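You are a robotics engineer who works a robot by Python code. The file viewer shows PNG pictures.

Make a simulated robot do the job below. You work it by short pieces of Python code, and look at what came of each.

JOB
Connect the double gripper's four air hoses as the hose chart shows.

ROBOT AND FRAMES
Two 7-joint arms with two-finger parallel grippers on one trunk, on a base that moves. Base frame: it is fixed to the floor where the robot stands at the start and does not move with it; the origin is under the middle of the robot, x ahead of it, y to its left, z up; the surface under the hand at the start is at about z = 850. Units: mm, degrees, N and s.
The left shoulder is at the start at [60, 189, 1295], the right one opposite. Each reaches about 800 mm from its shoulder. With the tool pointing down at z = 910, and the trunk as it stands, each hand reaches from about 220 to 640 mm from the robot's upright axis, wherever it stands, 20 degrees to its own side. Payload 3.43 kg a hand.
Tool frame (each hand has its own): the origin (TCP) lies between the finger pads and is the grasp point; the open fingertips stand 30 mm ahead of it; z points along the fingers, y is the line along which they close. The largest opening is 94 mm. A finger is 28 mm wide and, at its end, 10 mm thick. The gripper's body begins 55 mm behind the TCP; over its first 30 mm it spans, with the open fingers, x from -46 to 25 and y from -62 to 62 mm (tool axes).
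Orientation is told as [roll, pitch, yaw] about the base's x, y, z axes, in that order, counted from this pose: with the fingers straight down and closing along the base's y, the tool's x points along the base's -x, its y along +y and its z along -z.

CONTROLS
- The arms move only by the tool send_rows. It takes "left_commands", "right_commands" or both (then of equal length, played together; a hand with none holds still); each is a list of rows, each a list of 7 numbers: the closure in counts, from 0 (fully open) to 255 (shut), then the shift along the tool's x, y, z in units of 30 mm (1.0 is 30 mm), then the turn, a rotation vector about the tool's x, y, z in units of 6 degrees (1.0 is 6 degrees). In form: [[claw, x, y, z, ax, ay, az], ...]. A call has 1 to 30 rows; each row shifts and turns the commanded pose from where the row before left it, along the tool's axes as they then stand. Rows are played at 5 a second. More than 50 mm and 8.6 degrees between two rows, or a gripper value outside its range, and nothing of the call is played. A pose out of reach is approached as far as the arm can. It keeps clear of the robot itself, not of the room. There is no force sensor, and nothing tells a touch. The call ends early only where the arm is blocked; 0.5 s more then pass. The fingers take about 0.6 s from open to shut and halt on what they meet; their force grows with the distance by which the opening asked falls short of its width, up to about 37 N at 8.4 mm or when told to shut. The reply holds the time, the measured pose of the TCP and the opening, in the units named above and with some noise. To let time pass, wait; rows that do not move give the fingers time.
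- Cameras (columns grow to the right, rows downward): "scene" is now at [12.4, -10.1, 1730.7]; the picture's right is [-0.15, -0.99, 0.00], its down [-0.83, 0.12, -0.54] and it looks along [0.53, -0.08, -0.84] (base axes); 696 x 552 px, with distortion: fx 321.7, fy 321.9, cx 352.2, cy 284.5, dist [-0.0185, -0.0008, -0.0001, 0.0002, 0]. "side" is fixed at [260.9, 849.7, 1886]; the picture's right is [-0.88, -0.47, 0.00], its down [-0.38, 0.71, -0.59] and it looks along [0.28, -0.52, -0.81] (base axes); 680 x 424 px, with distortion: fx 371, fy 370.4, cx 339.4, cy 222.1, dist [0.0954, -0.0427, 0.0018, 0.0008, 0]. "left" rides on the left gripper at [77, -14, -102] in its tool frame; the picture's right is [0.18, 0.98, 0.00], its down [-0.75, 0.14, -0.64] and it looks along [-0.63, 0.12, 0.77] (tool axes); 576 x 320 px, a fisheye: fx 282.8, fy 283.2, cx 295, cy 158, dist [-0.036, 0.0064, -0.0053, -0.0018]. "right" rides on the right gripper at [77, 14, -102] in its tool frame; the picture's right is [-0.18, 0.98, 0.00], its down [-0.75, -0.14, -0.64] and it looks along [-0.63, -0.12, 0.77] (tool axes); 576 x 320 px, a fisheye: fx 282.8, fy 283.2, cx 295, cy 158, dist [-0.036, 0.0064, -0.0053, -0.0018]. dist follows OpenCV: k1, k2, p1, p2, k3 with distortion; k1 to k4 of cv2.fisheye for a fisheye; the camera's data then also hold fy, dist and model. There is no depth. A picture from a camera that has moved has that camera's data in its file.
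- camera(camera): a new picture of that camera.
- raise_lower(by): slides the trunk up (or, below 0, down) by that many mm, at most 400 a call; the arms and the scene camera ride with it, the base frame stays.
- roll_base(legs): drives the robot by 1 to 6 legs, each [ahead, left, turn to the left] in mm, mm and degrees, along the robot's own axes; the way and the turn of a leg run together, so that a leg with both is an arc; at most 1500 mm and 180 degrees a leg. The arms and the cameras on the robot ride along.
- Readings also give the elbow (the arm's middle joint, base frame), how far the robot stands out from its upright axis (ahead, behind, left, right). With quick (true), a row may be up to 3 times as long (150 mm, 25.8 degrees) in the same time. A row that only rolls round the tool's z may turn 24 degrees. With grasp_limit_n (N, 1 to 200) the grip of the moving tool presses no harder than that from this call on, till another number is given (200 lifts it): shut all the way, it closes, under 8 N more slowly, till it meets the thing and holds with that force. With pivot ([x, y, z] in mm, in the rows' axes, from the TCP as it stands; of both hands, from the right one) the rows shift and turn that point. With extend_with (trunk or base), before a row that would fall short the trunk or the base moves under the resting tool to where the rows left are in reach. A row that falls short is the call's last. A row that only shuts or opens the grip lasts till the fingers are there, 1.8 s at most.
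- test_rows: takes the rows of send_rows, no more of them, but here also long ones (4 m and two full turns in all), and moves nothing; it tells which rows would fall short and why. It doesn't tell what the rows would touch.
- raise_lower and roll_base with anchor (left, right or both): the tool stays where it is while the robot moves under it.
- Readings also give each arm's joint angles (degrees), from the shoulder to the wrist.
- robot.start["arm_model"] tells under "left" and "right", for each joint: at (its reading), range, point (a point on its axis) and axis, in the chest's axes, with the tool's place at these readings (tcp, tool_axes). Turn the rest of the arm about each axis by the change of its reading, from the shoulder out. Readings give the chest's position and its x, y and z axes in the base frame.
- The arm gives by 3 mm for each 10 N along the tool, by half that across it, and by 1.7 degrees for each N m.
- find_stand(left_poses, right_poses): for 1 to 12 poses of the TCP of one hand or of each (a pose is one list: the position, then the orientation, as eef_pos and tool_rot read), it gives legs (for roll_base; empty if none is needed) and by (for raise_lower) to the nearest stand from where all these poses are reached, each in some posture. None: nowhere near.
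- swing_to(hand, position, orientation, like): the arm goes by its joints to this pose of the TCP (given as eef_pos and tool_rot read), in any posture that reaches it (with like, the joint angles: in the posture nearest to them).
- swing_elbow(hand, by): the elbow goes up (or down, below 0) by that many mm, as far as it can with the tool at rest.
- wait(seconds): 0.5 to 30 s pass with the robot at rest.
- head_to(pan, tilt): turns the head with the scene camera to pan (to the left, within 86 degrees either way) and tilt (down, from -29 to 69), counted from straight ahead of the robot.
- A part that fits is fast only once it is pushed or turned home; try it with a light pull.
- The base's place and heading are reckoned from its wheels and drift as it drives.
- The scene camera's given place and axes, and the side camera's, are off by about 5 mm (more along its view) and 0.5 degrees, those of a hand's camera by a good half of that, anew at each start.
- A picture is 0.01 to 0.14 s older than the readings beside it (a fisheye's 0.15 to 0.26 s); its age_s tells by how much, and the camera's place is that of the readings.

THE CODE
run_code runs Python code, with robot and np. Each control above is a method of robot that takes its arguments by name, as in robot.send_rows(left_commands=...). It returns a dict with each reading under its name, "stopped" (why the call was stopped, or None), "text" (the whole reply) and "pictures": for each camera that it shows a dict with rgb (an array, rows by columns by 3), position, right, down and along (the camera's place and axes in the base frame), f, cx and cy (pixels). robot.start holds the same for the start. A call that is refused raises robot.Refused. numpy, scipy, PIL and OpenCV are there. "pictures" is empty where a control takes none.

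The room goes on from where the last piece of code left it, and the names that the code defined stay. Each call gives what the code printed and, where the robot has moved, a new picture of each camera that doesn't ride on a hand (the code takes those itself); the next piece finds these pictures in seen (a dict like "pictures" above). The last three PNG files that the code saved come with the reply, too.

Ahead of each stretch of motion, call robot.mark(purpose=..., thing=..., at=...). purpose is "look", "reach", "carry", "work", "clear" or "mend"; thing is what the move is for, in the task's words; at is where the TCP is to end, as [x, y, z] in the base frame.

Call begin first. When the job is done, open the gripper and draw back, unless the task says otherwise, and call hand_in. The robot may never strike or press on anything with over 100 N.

Request:
begin()

```text
The code runs in /workdir/runs/start0.
time_s: 0.0
left_eef_pos: [416.9, 215.4, 1213.7]
left_tool_rot: [0.0, 0.0, 0.0]
left_opening: 94.3
left_joint angles: [4.3, 14.4, 9.3, 109.6, 0.0, 46.7, -4.3]
left_elbow: [192.7, 197.8, 1581.6]
right_eef_pos: [329.7, -117.4, 1280.3]
right_tool_rot: [0.0, 0.1, 0.0]
right_opening: 94.1
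right_joint angles: [-14.8, -0.7, 2.0, 123.7, 0.0, 55.0, 14.8]
right_elbow: [94.2, -182.6, 1610.7]
trunk travel left (down, up): [-867.0, 123.0]
robot x, y, heading: [3.2, -0.3, 0.1]
stands out: [462.0, 230.0, 278.0, 269.0]
chest position: [1.6, 0.2, 1293.9]
chest axes: [[1.0, 0.0, -0.001], [0.0, 1.0, -0.0002], [0.001, 0.0002, 1.0]]
head pan, tilt: [-8.5, 57.4]
at 0 s; pictures: scene, side
```

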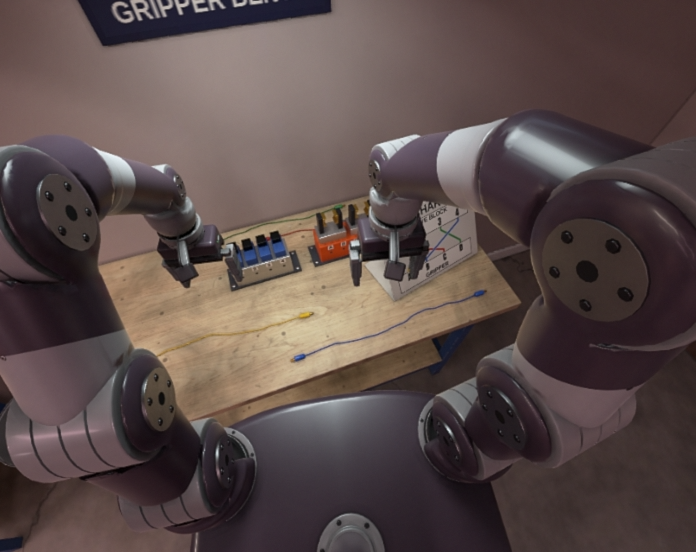

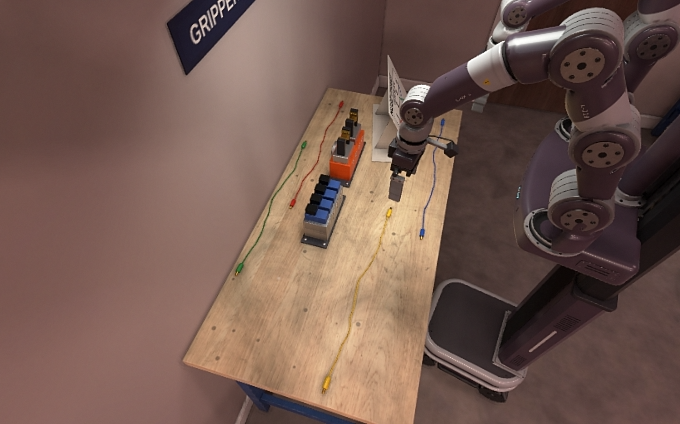

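```python
import cv2, json
from PIL import Image
print(robot.start.keys())
print(robot.start['text'])
print(robot.start['arm_model'])
def save(p,name,s=1,crop=None):
    a=p['rgb'] if isinstance(p,dict) else p
    if crop: a=a[crop[1]:crop[3],crop[0]:crop[2]]
    a=cv2.resize(a,None,fx=s,fy=s,interpolation=cv2.INTER_CUBIC)
    Image.fromarray(a).save(name)
P0={}
for c in ['scene','side','left','right']:
    r=robot.camera(camera=c)
    P0[c]=r['pictures'][c]
    print(c,{k:v for k,v in P0[c].items() if k!='rgb'})
save(P0['left'],'l.png',2);save(P0['right'],'r.png',2);save(P0['scene'],'s.png',4,(200,170,520,380))
```

```text
dict_keys(['stopped', 'text', 'time_s', 'left_eef_pos', 'left_tool_rot', 'left_opening', 'left_joint angles', 'left_elbow', 'right_eef_pos', 'right_tool_rot', 'right_opening', 'right_joint angles', 'right_elbow', 'trunk travel left (down, up)', 'robot x, y, heading', 'stands out', 'chest position', 'chest axes', 'head pan, tilt', 'pictures', 'arm_model'])
time_s: 0.0
left_eef_pos: [416.9, 215.4, 1213.7]
left_tool_rot: [0.0, 0.0, 0.0]
left_opening: 94.3
left_joint angles: [4.3, 14.4, 9.3, 109.6, 0.0, 46.7, -4.3]
left_elbow: [192.7, 197.8, 1581.6]
right_eef_pos: [329.7, -117.4, 1280.3]
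right_tool_rot: [0.0, 0.1, 0.0]
right_opening: 94.1
right_joint angles: [-14.8, -0.7, 2.0, 123.7, 0.0, 55.0, 14.8]
right_elbow: [94.2, -182.6, 1610.7]
trunk travel left (down, up): [-867.0, 123.0]
robot x, y, heading: [3.2, -0.3, 0.1]
stands out: [462.0, 230.0, 278.0, 269.0]
chest position: [1.6, 0.2, 1293.9]
chest axes: [[1.0, 0.0, -0.001], [0.0, 1.0, -0.0002], [0.001, 0.0002, 1.0]]
head pan, tilt: [-8.5, 57.4]
{'left': {'at': [4.33, 14.37, 9.31, 109.56, -0.03, 46.74, -4.3], 'range': [[-129.0, 129.0], [-18.0, 155.0], [-26.0, 95.0], [2.0, 147.0], [-164.0, 164.0], [-115.0, 55.0], [-172.0, 172.0]], 'point': [[58.8, 188.6, -99.5], [58.7, 188.6, 0.5], [97.8, 191.5, 154.3], [192.9, 198.7, 285.9], [279.5, 205.2, 252.0], [413.3, 215.4, 126.1], [413.4, 215.4, 56.1]], 'axis': [[-0.001, -0.0002, 1.0], [-0.0754, 0.9972, 0.0001], [-0.0754, 0.9972, 0.0001], [-0.0754, 0.9972, 0.0001], [-0.7272, -0.0551, 0.6842], [-0.0751, 0.9972, 0.0005], [-0.0014, -0.0006, 1.0]], 'slides': [False, False, False, False, False, False, False], 'tcp': [413.6, 215.5, -78.9], 'tool_axes': [[-1.0, -0.0001, -0.0014], [-0.0001, 1.0, 0.0006], [0.0014, 0.0006, -1.0]]}, 'right': {'at': [-14.76, -0.69, 1.97, 123.72, 0.0, 55.0, 14.77], 'range': [[-129.0, 129.0], [-18.0, 155.0], [-26.0, 95.0], [2.0, 147.0], [-164.0, 164.0], [-115.0, 55.0], [-172.0, 172.0]], 'point': [[58.8, -189.1, -99.6], [58.7, -189.1, 0.4], [56.7, -189.6, 159.2], [93.4, -179.9, 317.2], [181.3, -156.8, 296.0], [327.1, -118.4, 190.7], [327.1, -118.4, 120.7]], 'axis': [[0.001, 0.0002, -1.0], [-0.2548, 0.967, -0.0001], [-0.2548, 0.967, -0.0001], [-0.2548, 0.967, -0.0001], [0.7927, 0.2089, -0.5727], [-0.2548, 0.967, -0.0001], [0.001, 0.0002, -1.0]], 'slides': [False, False, False, False, False, False, False], 'tcp': [327.3, -118.3, -14.3], 'tool_axes':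 [[-1.0, 0.0, -0.001], [0.0, 1.0, 0.0002], [0.001, 0.0002, -1.0]]}}
scene {'position': array([  12.4,  -10.1, 1730.7]), 'right': array([-1.475e-01, -9.891e-01,  4.000e-04]), 'down': array([-0.8342,  0.1242, -0.5373]), 'along': array([ 0.5313, -0.0796, -0.8434]), 'f': 321.7, 'cx': 352.2, 'cy': 284.5, 'fy': 321.9, 'dist': array([-0.0185, -0.0008, -0.0001,  0.0002,  0.    ]), 'model': 'radial', 'age_s': 0.037}
side {'position': array([ 260.9,  849.7, 1886. ]), 'right': array([-0.8826, -0.4701,  0.    ]), 'down': array([-0.3792,  0.712 , -0.591 ]), 'along': array([ 0.2779, -0.5216, -0.8067]), 'f': 371.0, 'cx': 339.4, 'cy': 222.1, 'fy': 370.4, 'dist': array([ 0.0954, -0.0427,  0.0018,  0.0008,  0.    ]), 'model': 'radial', 'age_s': 0.022}
left {'position': array([ 340.9,  201.9, 1316.6]), 'right': array([-0.1842,  0.9829,  0.0011]), 'down': array([0.7543, 0.1407, 0.6413]), 'along': array([ 0.6302,  0.1189, -0.7673]), 'f': 282.8, 'cx': 295.0, 'cy': 158.0, 'fy': 283.2, 'dist': array([-0.036 ,  0.0064, -0.0053, -0.0018]), 'model': 'fisheye', 'age_s': 0.186}
right {'position': array([ 254.7, -102.8, 1380.8]), 'right': array([0.1842, 0.9829, 0.0014]), 'down': array([ 0.7542, -0.1422,  0.6412]), 'along': array([ 0.6303, -0.1171, -0.7674]), 'f': 282.8, 'cx': 295.0, 'cy': 158.0, 'fy': 283.2, 'dist': array([-0.036 ,  0.0064, -0.0053, -0.0018]), 'model': 'fisheye', 'age_s': 0.181}
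at 0 s; pictures: l.png, r.png, s.png
```

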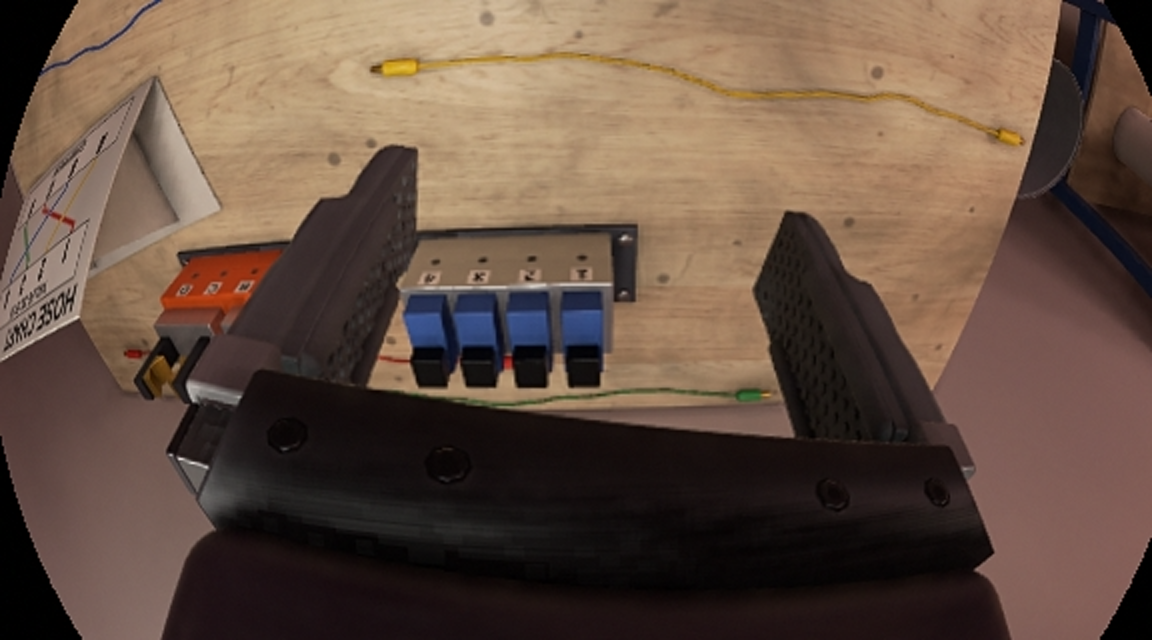

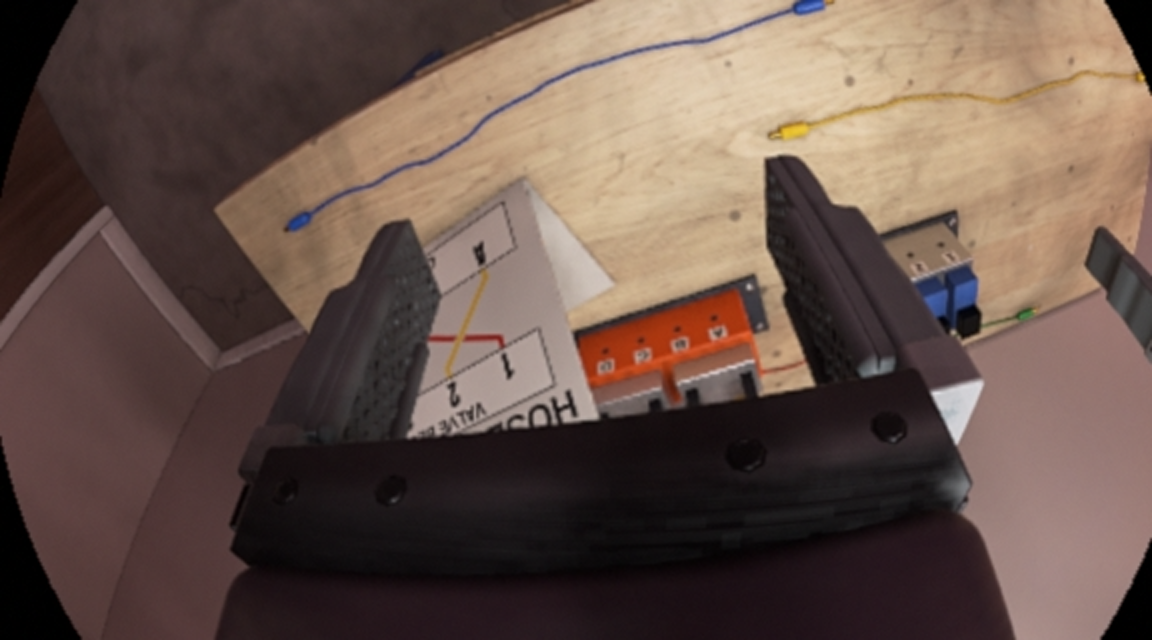

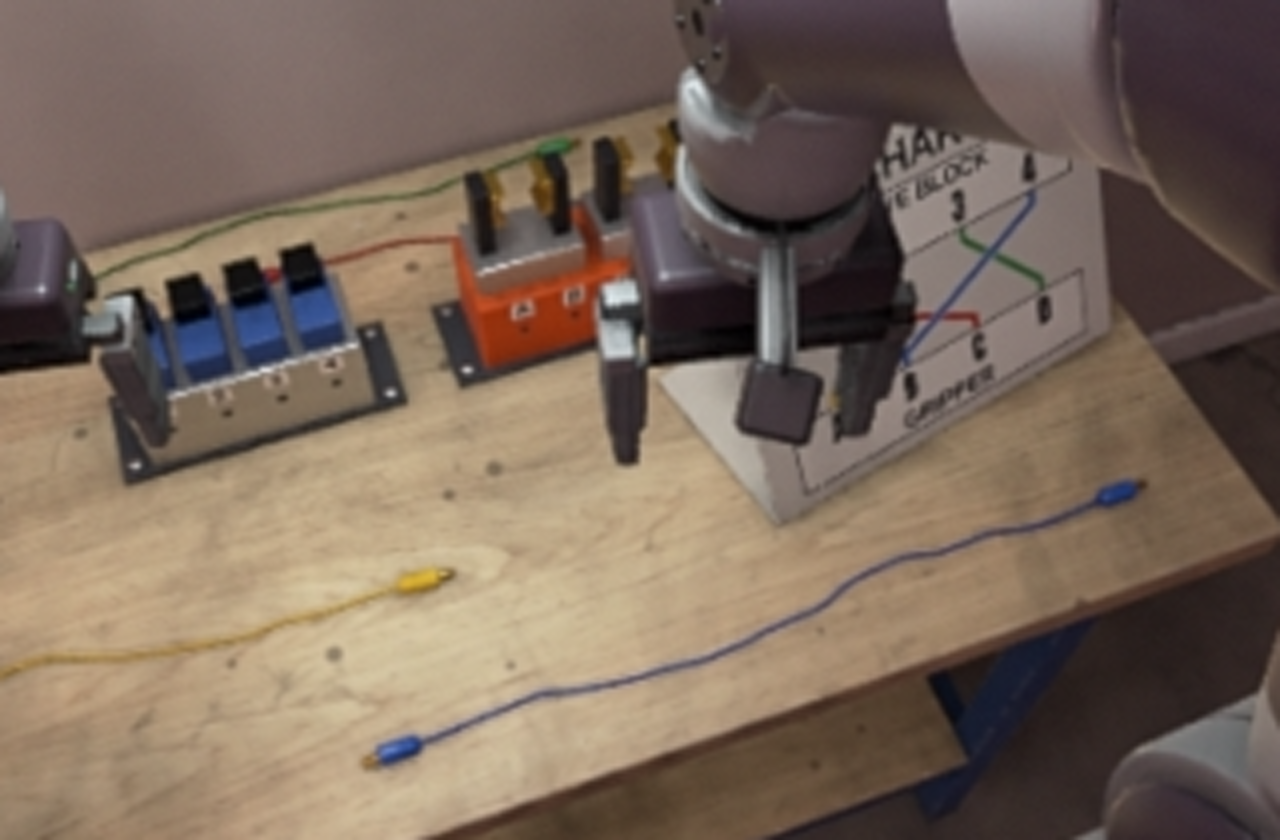

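```python
def avg(c,n=6):
    ps=[robot.camera(camera=c)['pictures'][c] for _ in range(n)]
    p=dict(ps[-1]); p['rgb']=np.mean([q['rgb'].astype(float) for q in ps],0).round().astype(np.uint8)
    for k in ['position','right','down','along']: p[k]=np.mean([q[k] for q in ps],0)
    return p
P0={c:avg(c) for c in ['scene','side','left','right']}
save(P0['side'],'s.png',4,(210,70,480,300))
save(np.rot90(P0['left']['rgb'],2).copy(),'l.png',4,(240,100,576,320))
save(np.rot90(P0['right']['rgb'],2).copy(),'r.png',4,(60,70,400,260))
print(robot.camera(camera='side')['text'])
```

```text
taken
at 0 s; pictures: s.png, l.png, r.png
```

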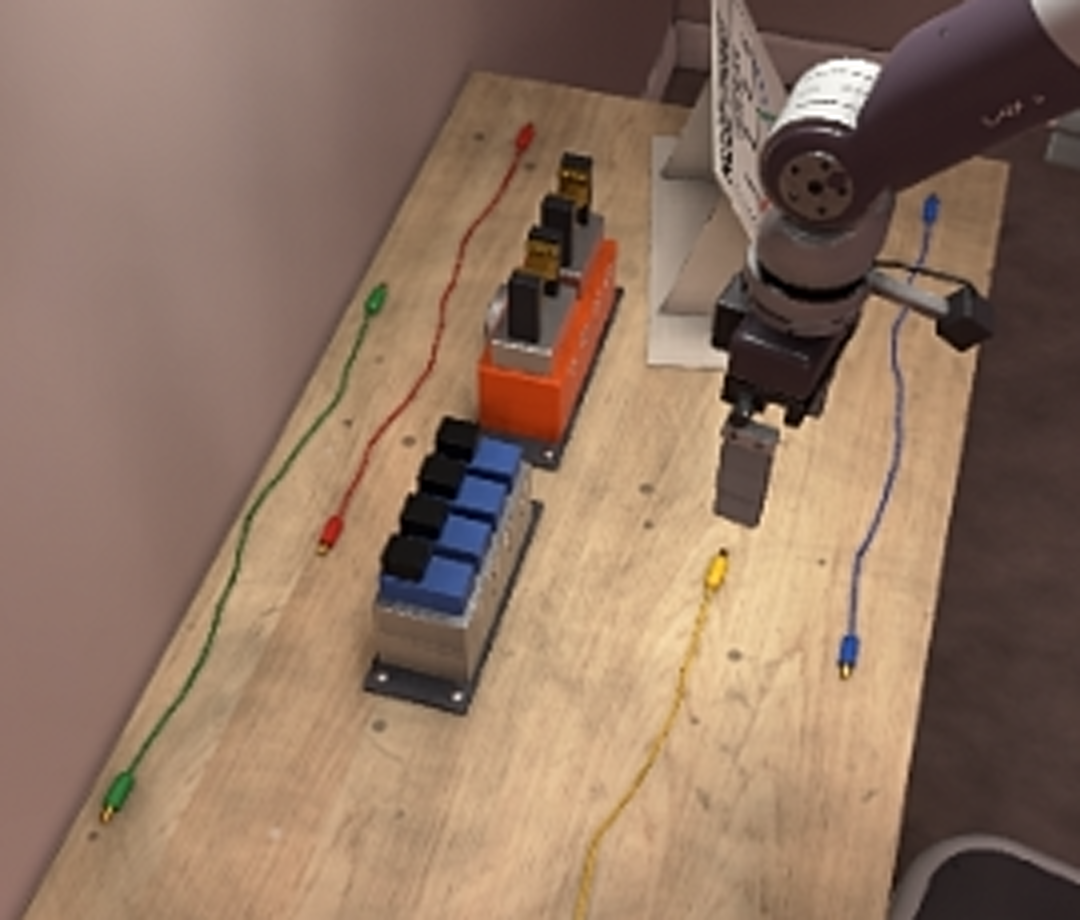

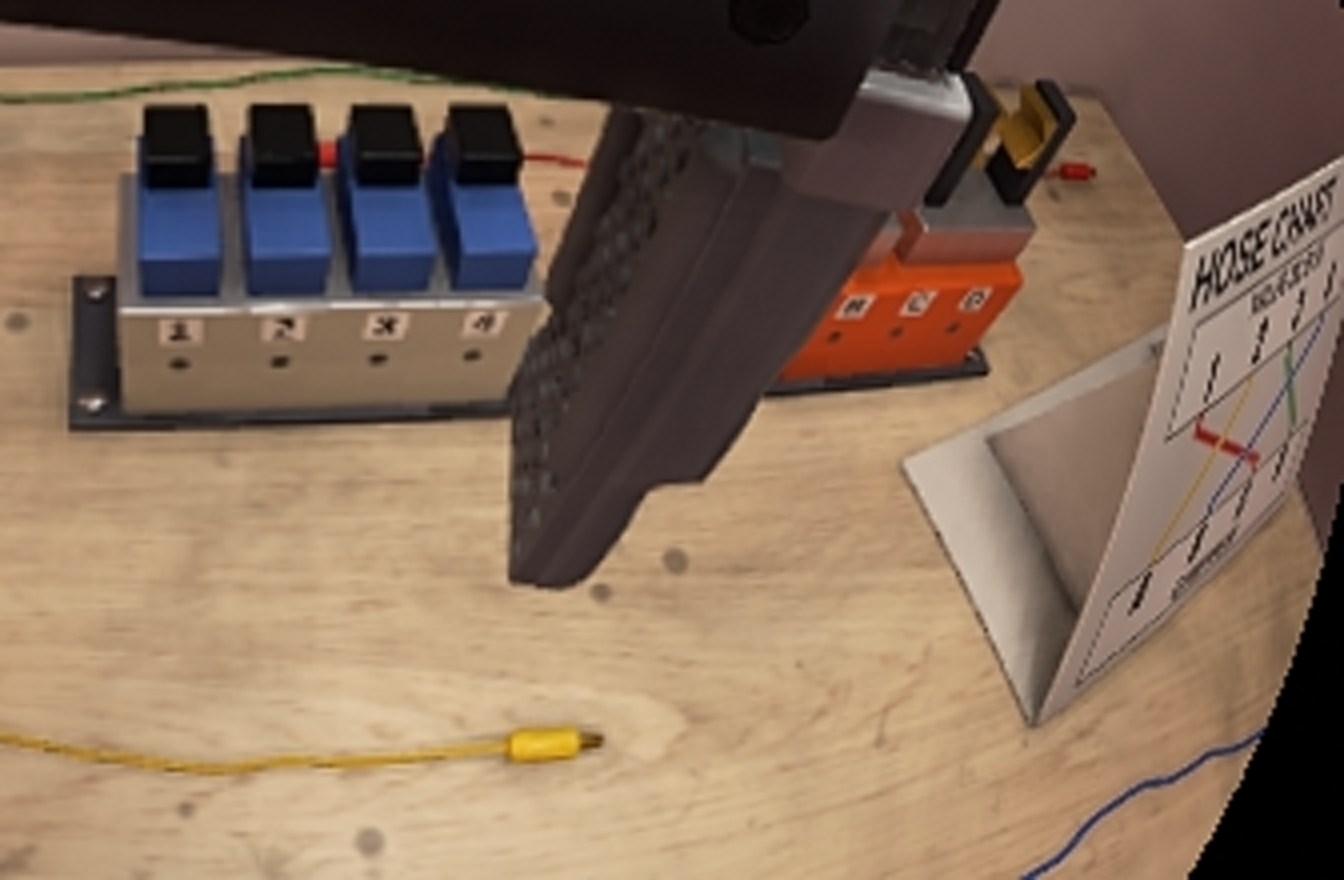

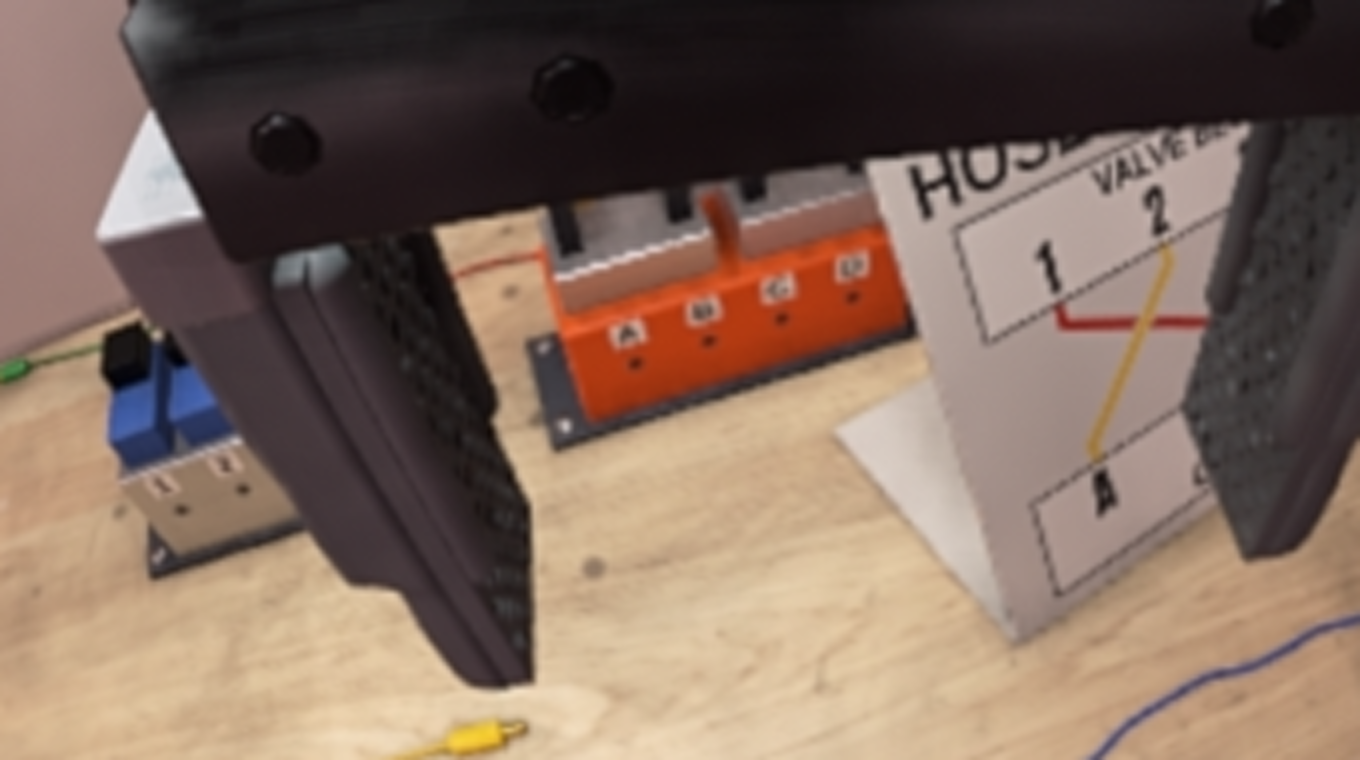

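```python
from scipy.spatial.transform import Rotation as Rot
from scipy.optimize import least_squares
def Rc(p): 
    R=np.array([p['right'],p['down'],p['along']]); u,s,vt=np.linalg.svd(R); return u@vt
def proj(p,X):
    X=np.atleast_2d(np.array(X,float)); c=(X-p['position'])@Rc(p).T
    d=p['dist']
    if p['model']=='fisheye':
        r=np.hypot(c[:,0],c[:,1]); th=np.arctan2(r,c[:,2]); td=th*(1+d[0]*th**2+d[1]*th**4+d[2]*th**6+d[3]*th**8)
        x=c[:,0]/np.maximum(r,1e-9)*td; y=c[:,1]/np.maximum(r,1e-9)*td
    else:
        a=c[:,0]/c[:,2]; b=c[:,1]/c[:,2]; r2=a*a+b*b; k=1+d[0]*r2+d[1]*r2**2+d[4]*r2**3
        x=a*k+2*d[2]*a*b+d[3]*(r2+2*a*a); y=b*k+d[2]*(r2+2*b*b)+2*d[3]*a*b
    return np.stack([p['f']*x+p['cx'],p['fy']*y+p['cy']],1)
def ray(p,uv):
    K=np.array([[p['f'],0,p['cx']],[0,p['fy'],p['cy']],[0,0,1]])
    uv=np.array(uv,float).reshape(1,1,2)
    if p['model']=='fisheye': n=cv2.fisheye.undistortPoints(uv,K,np.array(p['dist'],float)).ravel()
    else: n=cv2.undistortPoints(uv,K,np.array(p['dist'],float)).ravel()
    v=Rc(p).T@np.array([n[0],n[1],1]); return v/np.linalg.norm(v)
def onz(p,uv,z):
    v=ray(p,uv); return p['position']+v*(z-p['position'][2])/v[2]
def tri(obs):
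    A=np.zeros((3,3));b=np.zeros(3)
    for p,uv in obs:
        v=ray(p,uv);M=np.eye(3)-np.outer(v,v);A+=M;b+=M@p['position']
    X=np.linalg.solve(A,b)
    X=least_squares(lambda X:np.concatenate([proj(p,X)[0]-uv for p,uv in obs]),X).x
    return X,[np.round(proj(p,X)[0]-uv,1) for p,uv in obs]
def ortho(p,z,xr,yr,s=1):
    xs=np.arange(xr[1],xr[0],-1/s); ys=np.arange(yr[1],yr[0],-1/s)
    X,Y=np.meshgrid(xs,ys,indexing='ij'); uv=proj(p,np.stack([X.ravel(),Y.ravel(),np.full(X.size,z)],1)).reshape(X.shape+(2,)).astype(np.float32)
    im=cv2.remap(p['rgb'],uv[...,0],uv[...,1],cv2.INTER_CUBIC)
    for x in range(int(np.ceil(xr[0]/100))*100,int(xr[1]),100):
        r=int((xr[1]-x)*s); cv2.line(im,(0,r),(im.shape[1],r),(255,255,255),1); cv2.putText(im,str(x),(2,r-2),0,0.45,(0,255,255),1)
    for y in range(int(np.ceil(yr[0]/100))*100,int(yr[1]),100):
        c=int((yr[1]-y)*s); cv2.line(im,(c,0),(c,im.shape[0]),(255,255,255),1); cv2.putText(im,str(y),(c+2,12),0,0.45,(0,255,255),1)
    return im
for c in ['scene','side','left']:
    Image.fromarray(ortho(P0[c],850,(200,950),(-700,750),1)).save(c+'.png')
```

```text
at 0 s; pictures: scene.png, side.png, left.png
```

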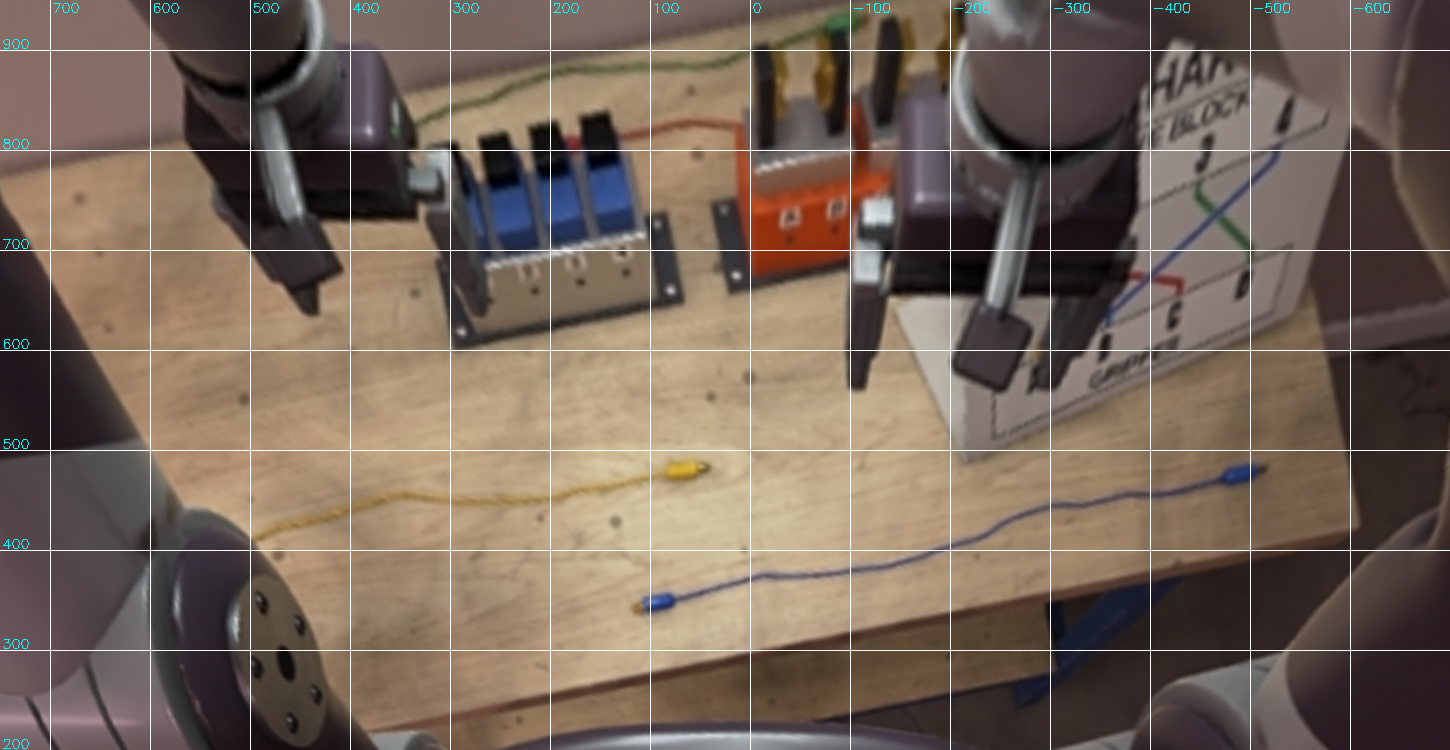

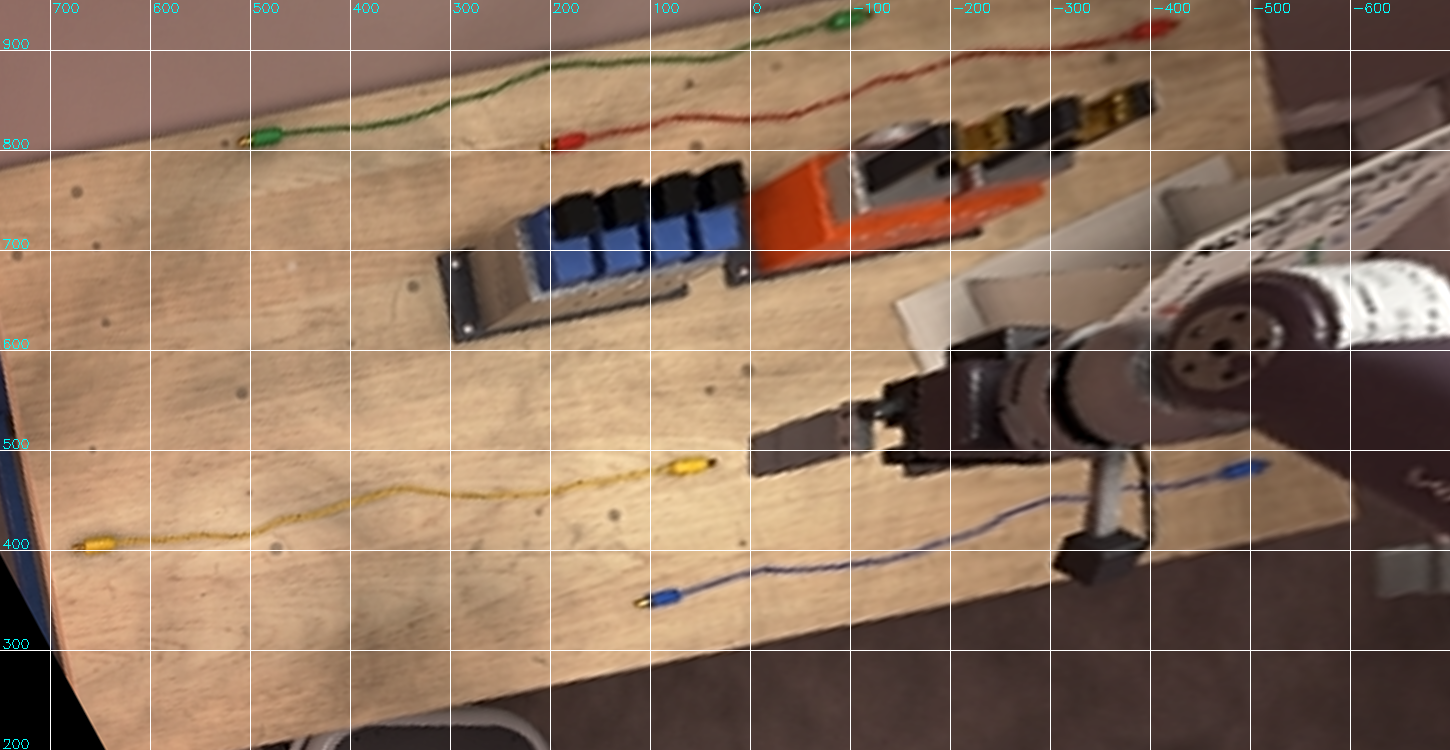

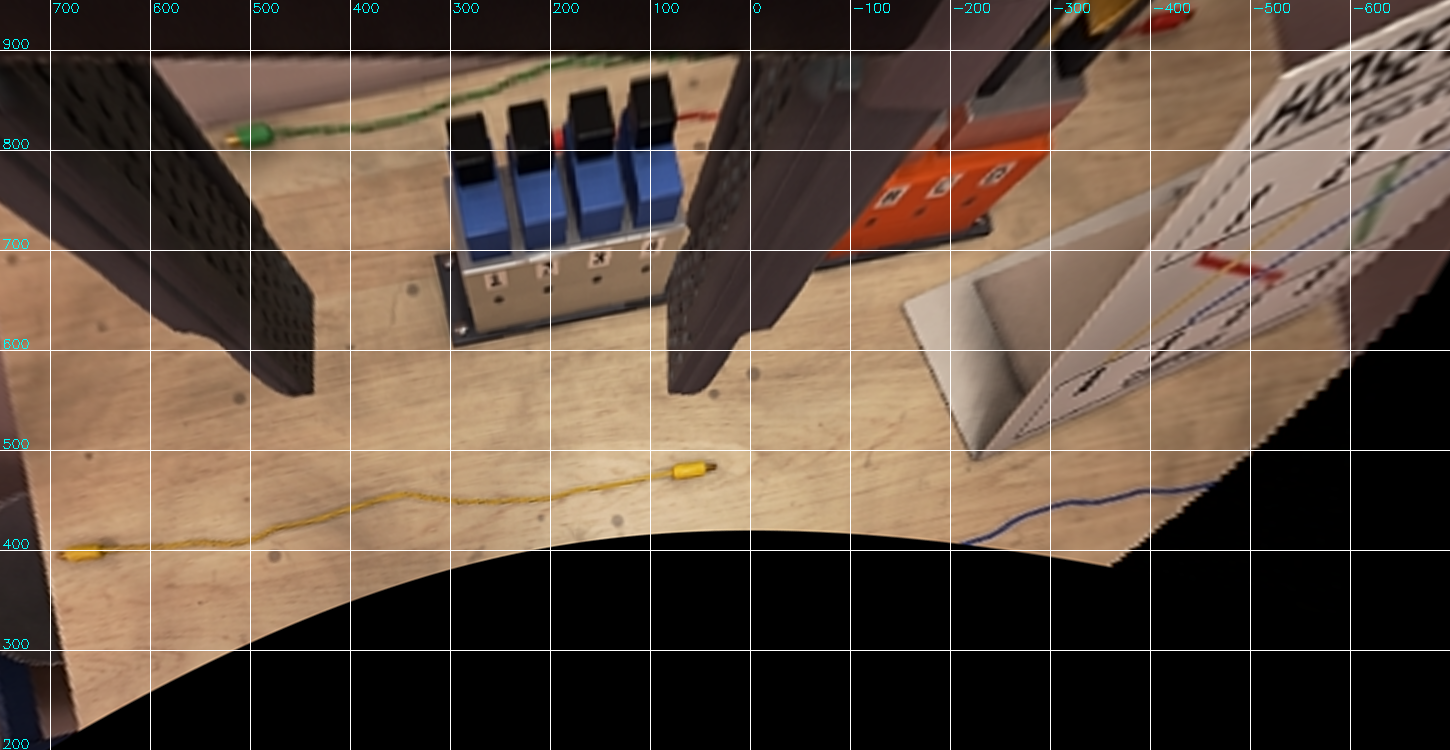

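```python
def blob(p,uv,r=3,dark=True,ch=None):
    g=p['rgb'].astype(float); g=g.mean(2) if ch is None else g[...,ch]
    uv=np.array(uv,float)
    for it in range(5):
        x0,y0=int(round(uv[0])),int(round(uv[1])); R=int(np.ceil(r))+1
        sub=g[y0-R:y0+R+1,x0-R:x0+R+1]; yy,xx=np.mgrid[y0-R:y0+R+1,x0-R:x0+R+1]
        dd=np.hypot(xx-uv[0],yy-uv[1]); ring=(dd>r-0.5)&(dd<r+1)
        bg=np.median(sub[ring]); w=(bg-sub) if dark else (sub-bg)
        w=np.clip(w-0.25*w[dd<r].max(),0,None)*(dd<r)
        uv=np.array([(w*xx).sum(),(w*yy).sum()])/w.sum()
    return uv
def unrot(xy,crop,s): # from rot180 crop view
    return np.array([575-((xy[0]+.5)/s-.5+crop[0]),319-((xy[1]+.5)/s-.5+crop[1])])
def uncrop(xy,crop,s): return np.array([(xy[0]+.5)/s-.5+crop[0],(xy[1]+.5)/s-.5+crop[1]])
L={k:blob(P0['left'],unrot(v,(240,100),4)) for k,v in {'1':(180,364),'2':(280,362),'3':(378,359),'4':(472,356),'B':(835,337),'C':(897,332),'D':(953,328)}.items()}
Rr={k:blob(P0['right'],unrot(v,(60,70),4)) for k,v in {'1':(181,510),'2':(243,489),'A':(635,363),'B':(709,341),'C':(782,319),'D':(852,297)}.items()}
S={k:blob(P0['scene'],uncrop(v,(200,170),4),2) for k,v in {'2':(227,413),'3':(283,398),'4':(336,382),'A':(525,328),'B':(578,314)}.items()}
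OBS0={}
for k in '1234ABCD':
    o=[(P0[c],d[k]) for c,d in [('left',L),('right',Rr),('scene',S)] if k in d]
    OBS0[k]=o
    if len(o)>1: X,e=tri(o); print(k,X.round(1),e)
# knots on the table
for nm,(x,y) in {'k1':(573,0),'k2':(553,38),'k3':(428,135),'k4':(657,337),'k5':(552,510),'k6':(396,474),'k7':(797,52)}.items():
    o=[]
    for c in P0:
        uv=proj(P0[c],[x,y,850])[0]
        if not(5<uv[0]<P0[c]['rgb'].shape[1]-6 and 5<uv[1]<P0[c]['rgb'].shape[0]-6): continue
        if P0[c]['rgb'][int(uv[1]),int(uv[0])].mean()<85: continue
        b=blob(P0[c],uv,5 if c in('left','right') else 3); o.append((P0[c],b)); print('   ',c,b.round(1),onz(P0[c],b,850).round(1))
    if len(o)>1: X,e=tri(o); print(nm,X.round(1),e)
```

```text
1 [620.2 246.7 896.3] [array([-0. ,  0.1]), array([ 0. , -0.2])]
2 [627.4 202.6 898.2] [array([ 0.1, -0.2]), array([ 0.1, -0.3]), array([ 0.2, -0.8])]
3 [632.7 159.1 902.6] [array([ 0.1, -0.5]), array([-0., -1.])]
4 [640.8 116.1 903.9] [array([ 0.1, -0.6]), array([-0., -1.])]
A [677.9 -39.  896.9] [array([ 0.1, -0.7]), array([ 0.2, -1. ])]
B [681.5 -82.2 904.5] [array([ 0.1, -0.6]), array([ 0.3, -0.2]), array([ 0.4, -1.2])]
C [ 691.7 -125.9  904.4] [array([ 0. , -0.2]), array([0. , 0.2])]
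D [ 699.9 -168.5  905.1] [array([ 0. , -0.2]), array([0. , 0.2])]
    scene [323.3 286.8] [5.723e+02 5.000e-01 8.500e+02]
    side [371.3 191.7] [579.6   2.1 850. ]
    left [166.5  79. ] [576.1  -3.1 850. ]
    right [366.9 107.3] [577.5  -1.8 850. ]
k1 [577.2  -1.8 848.6] [array([ 0.6, -1.1]), array([ 1. , -0.2]), array([0.9, 0.2]), array([-0.1, -0.4])]
    scene [311.8 293.2] [553.6  39.2 850. ]
    side [371.6 200.7] [560.4  40.4 850. ]
    left [185.1  71.5] [556.9  36.3 850. ]
k2 [558.4  36.7 846.8] [array([ 0.8, -0.9]), array([0.9, 0.1]), array([0.7, 0. ])]
    scene [283.  333.2] [428.3 134.8 850. ]
    side [393.3 233.4] [434.9 136.2 850. ]
    left [243.    8.8] [429.2 133.  850. ]
    right [424.4  40.1] [432.4 132.8 850. ]
k3 [431.3 133.6 847.8] [array([ 0.5, -0.7]), array([1.2, 0.2]), array([0.4, 1. ]), array([-0.1, -0.8])]
    scene [219.8 277.5] [658.6 335.2 850. ]
    side [304.3 251. ] [663.9 337.3 850. ]
    left [330.9 139.4] [661.8 337.6 850. ]
    right [480.6 125. ] [670.1 319.2 850. ]
k4 [670.9 336.4 839.3] [array([ 1. , -1.2]), array([-1.4,  0.7]), array([-2.1,  0.3]), array([ 2.9, -2.6])]
    scene [161.3 312.8] [551.4 506.3 850. ]
    side [304.9 309.6] [557.4 508.6 850. ]
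    left [424.1 110.9] [552.2 511.  850. ]
    right [535.1  84.1] [554.7 505.9 850. ]
k5 [554.3 509.4 848.9] [array([-0.7, -0.5]), array([0.8, 0.8]), array([-1.2,  0.4]), array([ 0.5, -0.3])]
    scene [164.6 359.6] [395.5 472.1 850. ]
    side [357.7 323.9] [401.7 474.3 850. ]
    left [438.2  36. ] [394.4 475.9 850. ]
    right [535.1  30.1] [398.1 470.9 850. ]
k6 [397.2 474.5 849.1] [array([-0.6, -0.3]), array([1.4, 0.9]), array([-1.3,  0.9]), array([ 0.6, -0.4])]
    scene [302.6 236.3] [796.3  52.9 850. ]
    side [311.8 179.8] [802.9  54.  850. ]
    left [184.3 168.3] [803.1  23.6 850. ]
    right [387.2 176.1] [799.6  49.5 850. ]
k7 [792.   42.2 859.1] [array([ 2.8, -1.1]), array([ 3.9, -2.7]), array([6. , 0.3]), array([-1.7,  0.7])]
at 0 s; pictures: none, as the robot has not moved
```

```python
def grid(p,name,crop,s,step=10,rot=False,gamma=1.0):
    a=p['rgb'][crop[1]:crop[3],crop[0]:crop[2]]
    if gamma!=1: a=(255*(a/255.)**gamma).astype(np.uint8)
    a=cv2.resize(a,None,fx=s,fy=s,interpolation=cv2.INTER_CUBIC)
    if rot: a=np.ascontiguousarray(a[::-1,::-1])
    H,W=a.shape[:2]
    for x in range(int(np.ceil(crop[0]/step))*step,crop[2],step):
        c=int((x-crop[0]+.5)*s); c=W-1-c if rot else c
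        cv2.line(a,(c,0),(c,8),(0,255,255),1); cv2.putText(a,str(x),(c-12,20),0,0.4,(0,255,255),1)
    for y in range(int(np.ceil(crop[1]/step))*step,crop[3],step):
        r=int((y-crop[1]+.5)*s); r=H-1-r if rot else r
        cv2.line(a,(0,r),(8,r),(0,255,255),1); cv2.putText(a,str(y),(10,r+4),0,0.4,(0,255,255),1)
    if name: Image.fromarray(a).save(name)
    return a
grid(P0['side'],'a.png',(160,0,680,424),3,20,gamma=0.7)
grid(P0['scene'],'b.png',(0,100,696,552),2,20,gamma=0.7)
grid(P0['left'],'c.png',(0,0,576,320),2.5,20,gamma=0.7)
print(robot.find_stand(left_poses=[[815,485,880,0,0,100]],right_poses=[[930,-95,880,0,0,-80]]))
```

```text
{'stopped': None, 'text': 'legs: None\nby: None', 'legs': None, 'by': None, 'pictures': {}}
at 0 s; pictures: scene, side, a.png, b.png, c.png
```

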